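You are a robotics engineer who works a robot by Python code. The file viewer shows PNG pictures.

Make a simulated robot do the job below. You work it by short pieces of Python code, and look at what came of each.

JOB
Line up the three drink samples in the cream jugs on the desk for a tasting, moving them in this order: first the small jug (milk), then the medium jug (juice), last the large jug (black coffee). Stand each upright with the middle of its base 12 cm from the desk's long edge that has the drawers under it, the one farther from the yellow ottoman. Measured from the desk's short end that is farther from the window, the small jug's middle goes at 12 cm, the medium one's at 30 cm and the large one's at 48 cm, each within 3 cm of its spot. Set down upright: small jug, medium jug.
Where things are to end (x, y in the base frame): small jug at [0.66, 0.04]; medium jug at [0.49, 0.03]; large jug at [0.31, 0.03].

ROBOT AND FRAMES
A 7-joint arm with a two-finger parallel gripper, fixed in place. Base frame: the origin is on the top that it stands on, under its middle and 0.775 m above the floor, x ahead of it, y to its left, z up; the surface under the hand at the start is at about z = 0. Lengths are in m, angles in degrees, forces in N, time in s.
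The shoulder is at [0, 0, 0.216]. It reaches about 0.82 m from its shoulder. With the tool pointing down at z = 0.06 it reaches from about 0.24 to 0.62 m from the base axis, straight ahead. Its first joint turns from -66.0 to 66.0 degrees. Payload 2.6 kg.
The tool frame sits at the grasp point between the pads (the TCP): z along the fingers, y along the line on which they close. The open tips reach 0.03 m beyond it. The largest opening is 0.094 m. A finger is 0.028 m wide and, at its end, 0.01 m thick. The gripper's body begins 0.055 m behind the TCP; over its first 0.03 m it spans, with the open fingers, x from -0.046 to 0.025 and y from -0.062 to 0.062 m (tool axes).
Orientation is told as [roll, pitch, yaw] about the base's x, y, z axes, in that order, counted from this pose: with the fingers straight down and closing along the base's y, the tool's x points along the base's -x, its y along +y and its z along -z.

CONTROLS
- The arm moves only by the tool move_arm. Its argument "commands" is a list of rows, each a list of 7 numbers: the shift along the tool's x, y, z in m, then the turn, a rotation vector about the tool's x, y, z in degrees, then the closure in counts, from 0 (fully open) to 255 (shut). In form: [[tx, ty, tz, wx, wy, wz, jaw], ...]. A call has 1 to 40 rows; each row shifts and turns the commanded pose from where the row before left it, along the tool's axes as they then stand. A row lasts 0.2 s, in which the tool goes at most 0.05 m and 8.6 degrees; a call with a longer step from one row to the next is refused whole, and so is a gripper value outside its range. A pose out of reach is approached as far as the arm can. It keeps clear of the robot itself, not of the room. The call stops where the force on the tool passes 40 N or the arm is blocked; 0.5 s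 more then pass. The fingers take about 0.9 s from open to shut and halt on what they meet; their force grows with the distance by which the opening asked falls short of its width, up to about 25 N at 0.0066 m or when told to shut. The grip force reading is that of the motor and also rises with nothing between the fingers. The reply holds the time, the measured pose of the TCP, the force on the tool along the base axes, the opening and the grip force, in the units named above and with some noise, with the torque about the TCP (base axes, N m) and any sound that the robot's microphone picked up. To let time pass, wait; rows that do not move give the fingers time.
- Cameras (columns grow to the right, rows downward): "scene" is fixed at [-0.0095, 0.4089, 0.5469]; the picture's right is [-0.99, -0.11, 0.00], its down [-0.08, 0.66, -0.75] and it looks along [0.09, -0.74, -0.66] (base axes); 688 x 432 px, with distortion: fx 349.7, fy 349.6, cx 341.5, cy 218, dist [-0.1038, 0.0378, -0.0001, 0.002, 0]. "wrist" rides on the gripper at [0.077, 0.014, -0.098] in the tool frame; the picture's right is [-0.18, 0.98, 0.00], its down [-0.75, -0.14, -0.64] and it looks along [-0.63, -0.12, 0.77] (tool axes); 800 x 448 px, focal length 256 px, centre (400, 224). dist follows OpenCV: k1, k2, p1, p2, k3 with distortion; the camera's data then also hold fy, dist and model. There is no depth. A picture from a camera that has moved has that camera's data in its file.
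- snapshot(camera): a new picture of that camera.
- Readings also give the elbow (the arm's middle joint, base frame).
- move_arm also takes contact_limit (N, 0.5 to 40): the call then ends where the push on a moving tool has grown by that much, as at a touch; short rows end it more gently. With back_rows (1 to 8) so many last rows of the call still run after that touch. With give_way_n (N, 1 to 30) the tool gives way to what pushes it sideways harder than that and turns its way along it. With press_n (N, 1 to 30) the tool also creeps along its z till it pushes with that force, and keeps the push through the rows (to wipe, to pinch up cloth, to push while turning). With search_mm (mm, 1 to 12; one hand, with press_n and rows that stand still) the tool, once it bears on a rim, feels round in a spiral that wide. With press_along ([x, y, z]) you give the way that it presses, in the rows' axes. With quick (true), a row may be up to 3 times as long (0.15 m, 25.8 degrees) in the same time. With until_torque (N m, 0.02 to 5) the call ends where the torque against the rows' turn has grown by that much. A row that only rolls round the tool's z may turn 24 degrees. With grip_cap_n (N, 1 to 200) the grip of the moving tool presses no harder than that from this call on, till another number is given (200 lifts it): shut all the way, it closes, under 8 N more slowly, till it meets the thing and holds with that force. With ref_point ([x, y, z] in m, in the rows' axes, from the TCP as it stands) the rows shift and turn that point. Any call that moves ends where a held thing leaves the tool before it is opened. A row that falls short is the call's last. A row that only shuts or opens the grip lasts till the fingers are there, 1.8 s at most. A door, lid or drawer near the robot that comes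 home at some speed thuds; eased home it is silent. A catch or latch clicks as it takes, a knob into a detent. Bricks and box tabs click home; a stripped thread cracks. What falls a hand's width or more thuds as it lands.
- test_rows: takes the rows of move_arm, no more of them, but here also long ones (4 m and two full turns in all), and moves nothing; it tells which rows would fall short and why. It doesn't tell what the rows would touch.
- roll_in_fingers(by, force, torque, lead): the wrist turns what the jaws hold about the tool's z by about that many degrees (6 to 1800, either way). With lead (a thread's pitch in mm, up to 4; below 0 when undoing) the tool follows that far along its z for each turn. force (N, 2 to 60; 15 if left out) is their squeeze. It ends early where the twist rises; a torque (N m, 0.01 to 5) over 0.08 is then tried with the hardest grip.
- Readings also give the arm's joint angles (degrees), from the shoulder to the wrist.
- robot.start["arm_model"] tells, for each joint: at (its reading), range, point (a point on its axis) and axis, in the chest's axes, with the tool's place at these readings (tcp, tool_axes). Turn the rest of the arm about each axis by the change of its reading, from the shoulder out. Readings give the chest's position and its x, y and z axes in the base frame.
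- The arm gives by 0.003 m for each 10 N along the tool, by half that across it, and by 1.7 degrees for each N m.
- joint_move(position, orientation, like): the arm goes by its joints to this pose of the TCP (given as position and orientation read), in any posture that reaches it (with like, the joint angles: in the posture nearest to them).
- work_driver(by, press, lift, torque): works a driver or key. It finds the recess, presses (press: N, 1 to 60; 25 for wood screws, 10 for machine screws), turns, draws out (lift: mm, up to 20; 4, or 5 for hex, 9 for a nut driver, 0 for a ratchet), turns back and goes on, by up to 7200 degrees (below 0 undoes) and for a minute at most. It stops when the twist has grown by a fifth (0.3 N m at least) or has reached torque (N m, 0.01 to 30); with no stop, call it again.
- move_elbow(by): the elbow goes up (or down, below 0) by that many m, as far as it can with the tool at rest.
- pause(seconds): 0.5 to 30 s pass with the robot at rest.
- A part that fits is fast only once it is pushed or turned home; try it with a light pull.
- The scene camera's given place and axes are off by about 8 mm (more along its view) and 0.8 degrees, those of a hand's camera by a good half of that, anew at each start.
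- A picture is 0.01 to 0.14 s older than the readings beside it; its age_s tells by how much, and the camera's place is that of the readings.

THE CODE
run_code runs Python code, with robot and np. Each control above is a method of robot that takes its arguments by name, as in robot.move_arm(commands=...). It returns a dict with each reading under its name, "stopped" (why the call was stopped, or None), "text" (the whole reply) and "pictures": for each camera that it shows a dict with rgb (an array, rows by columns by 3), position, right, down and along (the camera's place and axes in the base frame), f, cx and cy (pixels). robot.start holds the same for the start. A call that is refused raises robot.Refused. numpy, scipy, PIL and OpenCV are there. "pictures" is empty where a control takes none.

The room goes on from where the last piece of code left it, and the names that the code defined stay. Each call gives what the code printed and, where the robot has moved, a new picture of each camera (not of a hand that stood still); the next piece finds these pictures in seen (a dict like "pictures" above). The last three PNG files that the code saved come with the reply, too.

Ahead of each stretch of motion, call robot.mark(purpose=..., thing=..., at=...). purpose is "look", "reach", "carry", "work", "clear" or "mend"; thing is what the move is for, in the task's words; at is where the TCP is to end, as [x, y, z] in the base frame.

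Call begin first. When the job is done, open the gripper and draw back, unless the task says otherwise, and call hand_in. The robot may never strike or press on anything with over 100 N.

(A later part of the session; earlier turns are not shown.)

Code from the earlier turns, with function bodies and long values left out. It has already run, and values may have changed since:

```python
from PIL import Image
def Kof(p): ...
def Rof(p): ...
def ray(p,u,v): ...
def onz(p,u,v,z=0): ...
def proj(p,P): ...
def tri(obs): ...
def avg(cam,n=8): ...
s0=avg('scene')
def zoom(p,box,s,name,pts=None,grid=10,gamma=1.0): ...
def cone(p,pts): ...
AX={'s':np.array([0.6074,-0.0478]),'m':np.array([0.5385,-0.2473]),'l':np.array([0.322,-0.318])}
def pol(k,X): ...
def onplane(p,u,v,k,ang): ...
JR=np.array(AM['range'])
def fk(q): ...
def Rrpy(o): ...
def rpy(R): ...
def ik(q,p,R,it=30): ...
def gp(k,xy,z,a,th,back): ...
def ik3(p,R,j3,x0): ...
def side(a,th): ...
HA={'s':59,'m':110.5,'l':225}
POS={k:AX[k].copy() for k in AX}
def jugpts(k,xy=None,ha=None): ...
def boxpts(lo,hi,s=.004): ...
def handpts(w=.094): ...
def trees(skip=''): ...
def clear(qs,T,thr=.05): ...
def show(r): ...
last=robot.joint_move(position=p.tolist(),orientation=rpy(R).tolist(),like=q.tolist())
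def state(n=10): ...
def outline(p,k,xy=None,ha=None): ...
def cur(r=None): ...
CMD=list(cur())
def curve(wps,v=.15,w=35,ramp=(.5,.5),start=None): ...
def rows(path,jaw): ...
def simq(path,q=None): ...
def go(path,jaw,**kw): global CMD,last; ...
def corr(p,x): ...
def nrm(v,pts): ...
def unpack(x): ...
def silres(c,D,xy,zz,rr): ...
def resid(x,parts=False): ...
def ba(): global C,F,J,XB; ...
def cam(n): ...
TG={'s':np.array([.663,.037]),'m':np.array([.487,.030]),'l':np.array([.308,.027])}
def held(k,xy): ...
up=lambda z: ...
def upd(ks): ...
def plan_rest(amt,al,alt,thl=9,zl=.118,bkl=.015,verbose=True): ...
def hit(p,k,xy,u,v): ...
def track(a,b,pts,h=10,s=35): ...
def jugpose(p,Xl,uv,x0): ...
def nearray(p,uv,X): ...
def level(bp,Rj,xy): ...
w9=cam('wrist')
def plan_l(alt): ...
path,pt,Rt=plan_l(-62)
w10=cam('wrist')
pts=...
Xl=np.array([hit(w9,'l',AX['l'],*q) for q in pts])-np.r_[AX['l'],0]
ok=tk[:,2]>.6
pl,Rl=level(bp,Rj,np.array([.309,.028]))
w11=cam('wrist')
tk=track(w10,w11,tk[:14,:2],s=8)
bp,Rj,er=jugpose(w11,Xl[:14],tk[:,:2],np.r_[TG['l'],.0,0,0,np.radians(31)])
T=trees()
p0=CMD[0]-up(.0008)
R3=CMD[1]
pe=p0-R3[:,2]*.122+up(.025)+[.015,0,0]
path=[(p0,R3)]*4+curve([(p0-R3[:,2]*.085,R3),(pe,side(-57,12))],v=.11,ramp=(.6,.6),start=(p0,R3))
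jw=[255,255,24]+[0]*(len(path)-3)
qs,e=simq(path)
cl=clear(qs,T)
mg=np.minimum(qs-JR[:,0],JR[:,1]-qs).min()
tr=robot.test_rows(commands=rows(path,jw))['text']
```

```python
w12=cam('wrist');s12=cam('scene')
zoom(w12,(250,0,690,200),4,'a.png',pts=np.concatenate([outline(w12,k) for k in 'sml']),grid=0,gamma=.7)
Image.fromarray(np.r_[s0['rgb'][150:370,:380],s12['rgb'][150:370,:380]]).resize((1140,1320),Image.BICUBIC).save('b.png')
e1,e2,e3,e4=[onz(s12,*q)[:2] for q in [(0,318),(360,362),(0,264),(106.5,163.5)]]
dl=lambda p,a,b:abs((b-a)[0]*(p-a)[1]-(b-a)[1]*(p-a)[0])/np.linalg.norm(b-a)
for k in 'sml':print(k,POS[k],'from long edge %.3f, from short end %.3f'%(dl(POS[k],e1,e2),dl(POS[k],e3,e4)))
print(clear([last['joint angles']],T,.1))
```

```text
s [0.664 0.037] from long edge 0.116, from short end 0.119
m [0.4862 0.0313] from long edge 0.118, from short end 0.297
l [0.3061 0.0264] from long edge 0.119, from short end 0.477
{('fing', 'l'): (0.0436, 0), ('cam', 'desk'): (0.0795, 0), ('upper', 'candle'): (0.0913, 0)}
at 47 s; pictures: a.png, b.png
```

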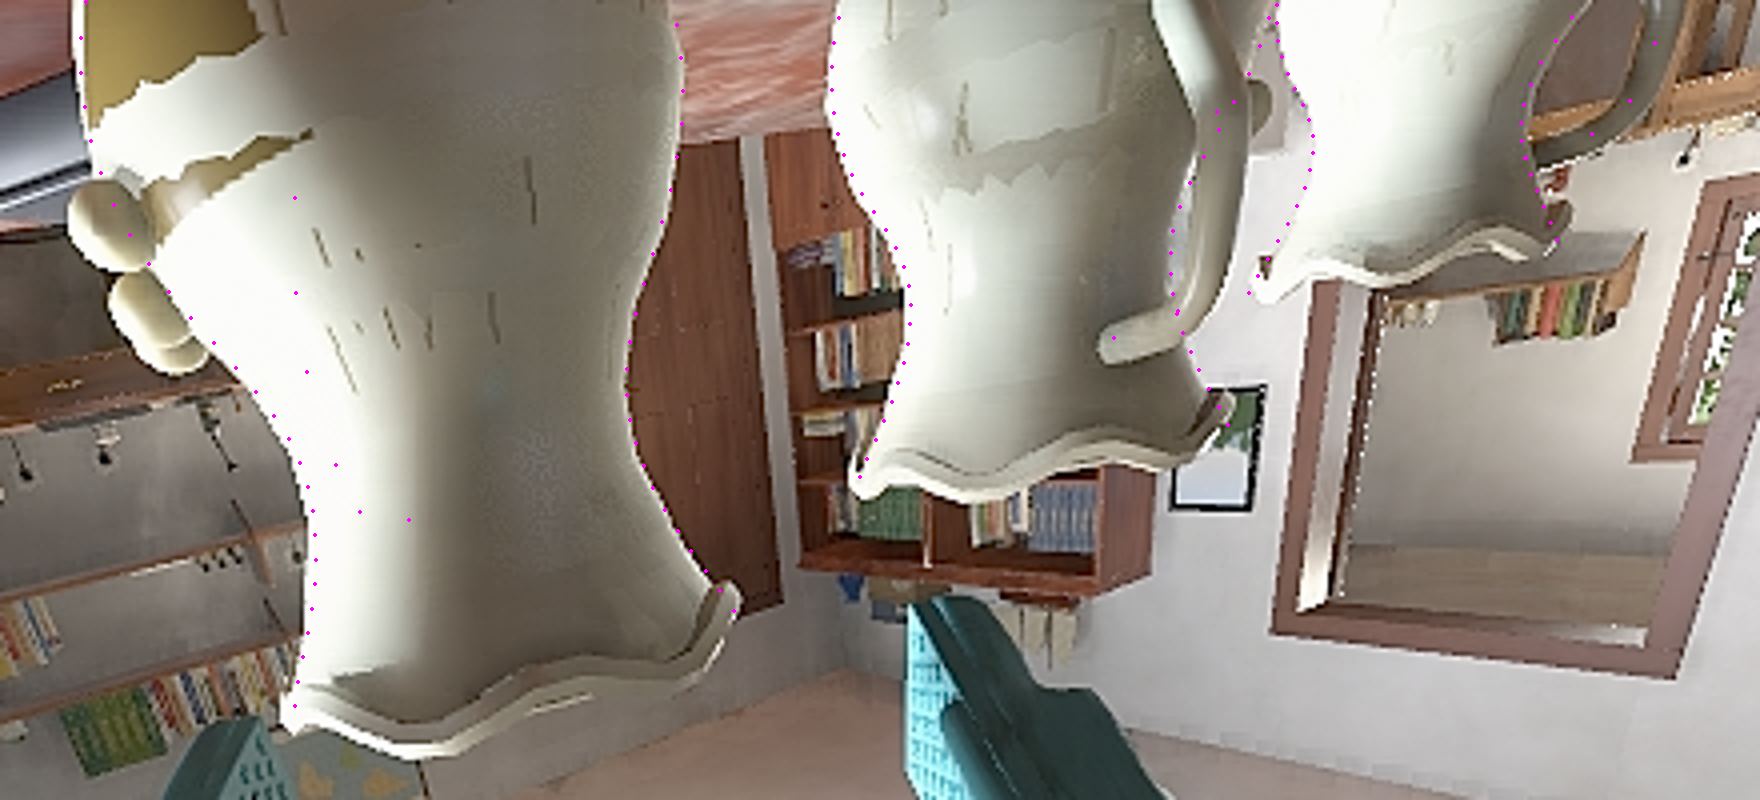

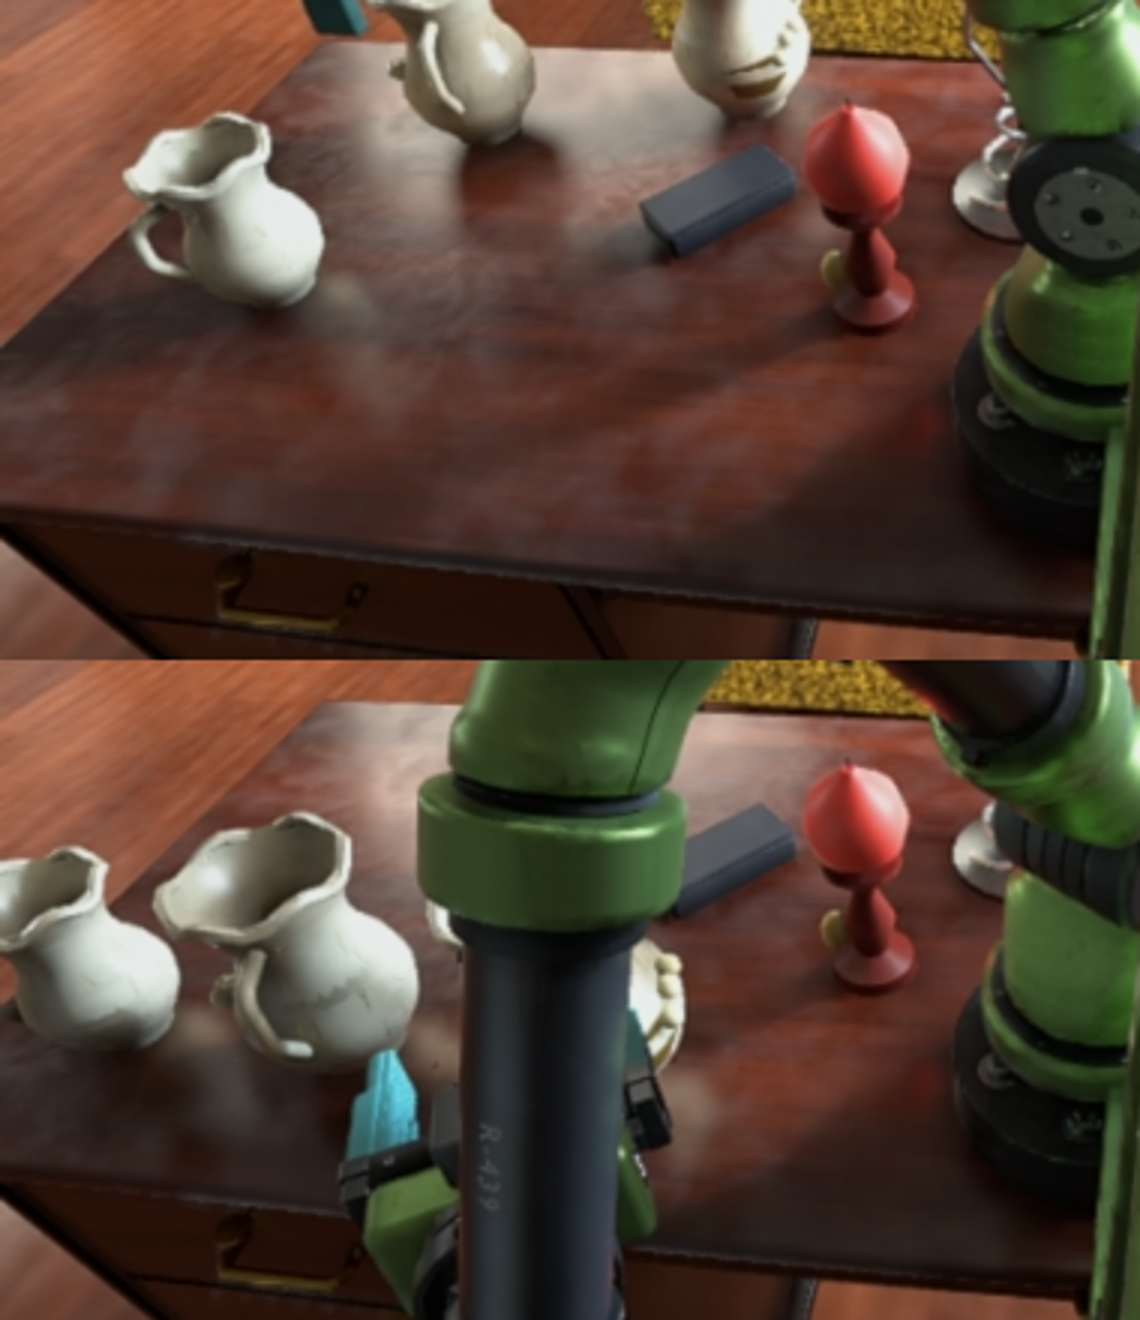

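```python
pe=CMD[0]+[0,.005,.085];path=curve([(pe,side(-55,15))],v=.15)
qs,e=simq(path);cl=clear(qs,T,.12);print(e,qs[-1].round(),cl,clear(qs[-1:],T,.15),fk(qs[-1])[2][[3,5]])
tr=robot.test_rows(commands=rows(path,0))['text'];print(tr)
assert 'every row' in tr and min(v[0] for v in cl.values())>.035 and e<1e-3 and fk(qs[-1])[2][3][0]>.07
robot.mark(purpose='clear',thing='large jug',at=pe.round(3).tolist())
go(path,0);
```

```text
0.0027973716929893524 [ -55.   16.   11.  121.  164. -125.    9.] {('fing', 'l'): (0.0426, 0), ('cam', 'desk'): (0.0831, 0), ('upper', 'candle'): (0.0913, 0)} {('fing', 'l'): (0.0769, 0), ('upper', 'candle'): (0.0913, 0)} [[0.0605 0.0953 0.5061]
 [0.1465 0.3107 0.2985]]
every row is in reach
Traceback (most recent call last):
  File "code41", line 5, in <module>
    assert 'every row' in tr and min(v[0] for v in cl.values())>.035 and e<1e-3 and fk(qs[-1])[2][3][0]>.07
           ^^^^^^^^^^^^^^^^^^^^^^^^^^^^^^^^^^^^^^^^^^^^^^^^^^^^^^^^^^^^^^^^^^^^^^^^^^^^^^^^^^^^^^^^^^^^^^^^
AssertionError
at 47 s; pictures: scene, wrist
```

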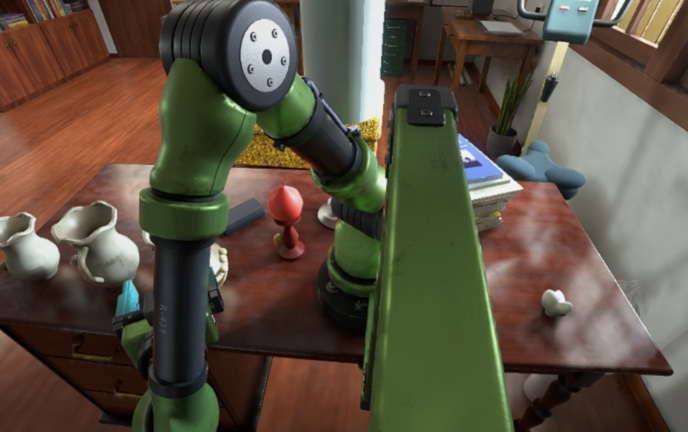

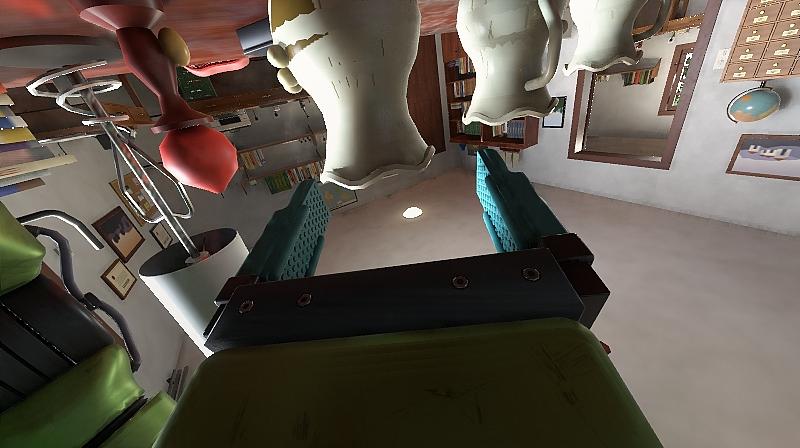

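```python
pe=CMD[0]+[.05,.03,.06];path=curve([(pe,side(-46,13))],v=.15)
qs,e=simq(path);cl=clear(qs,T,.12);print(e,qs[-1].round(),cl,clear(qs[-1:],T,.15),fk(qs[-1])[2][[3,5]])
tr=robot.test_rows(commands=rows(path,0))['text'];print(tr)
assert 'every row' in tr and min(v[0] for v in cl.values())>.035 and e<1e-3 and fk(qs[-1])[2][3][0]>.07
robot.mark(purpose='clear',thing='large jug',at=pe.round(3).tolist())
go(path,0);
```

```text
7.69087555677297e-06 [ -48.   23.   16.  119.  148. -117.    5.] {('fing', 'l'): (0.0394, 2), ('cam', 'desk'): (0.082, 0), ('upper', 'candle'): (0.0913, 0)} {('fing', 'l'): (0.0515, 0), ('body', 'l'): (0.1239, 0), ('cam', 'desk'): (0.1417, 0), ('upper', 'candle'): (0.0913, 0)} [[0.0934 0.1151 0.4897]
 [0.1719 0.3176 0.2667]]
every row is in reach
{'stopped': None, 'clock': 48.9, 'position': [0.3089, 0.1781, 0.2205], 'orientation': [-0.4, -77.0, -45.5], 'wrist_force': [-0.1, -0.1, 0.2], 'torque': [0.03, -0.03, -0.02], 'width': 0.0941, 'grip_force': 0.1, 'joint angles': [-48.6, 23.6, 14.8, 118.4, 148.0, -117.0, 4.3]} ["joints allow a turn about the tool's z of: [170.0, -200.0]"]
 aim [0.3073 0.1774 0.2217] [ -0. -77. -46.] fk [0.3083 0.1772 0.2208] rot err [-0.0494  0.0976 -0.0383]
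at 49 s; pictures: scene, wrist
```

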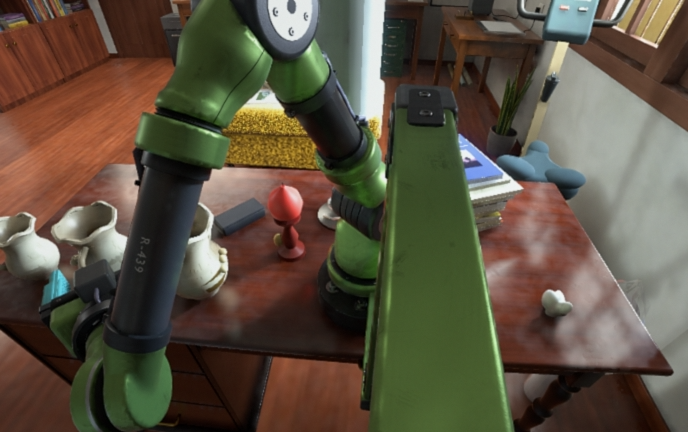

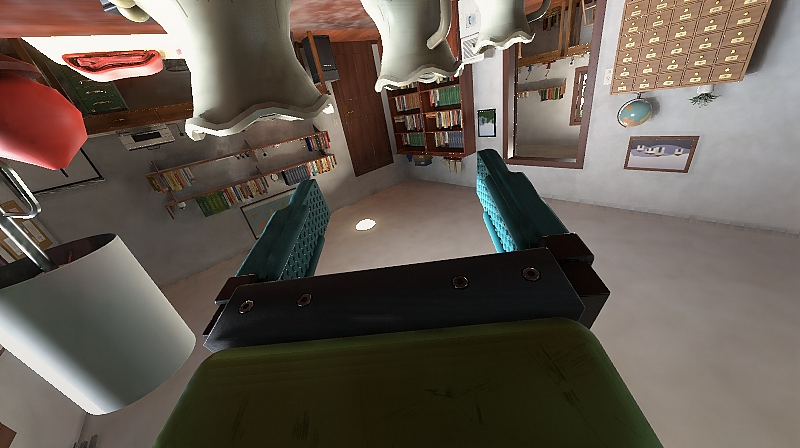

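Request:
hand_in()

```text
Handed in.
```

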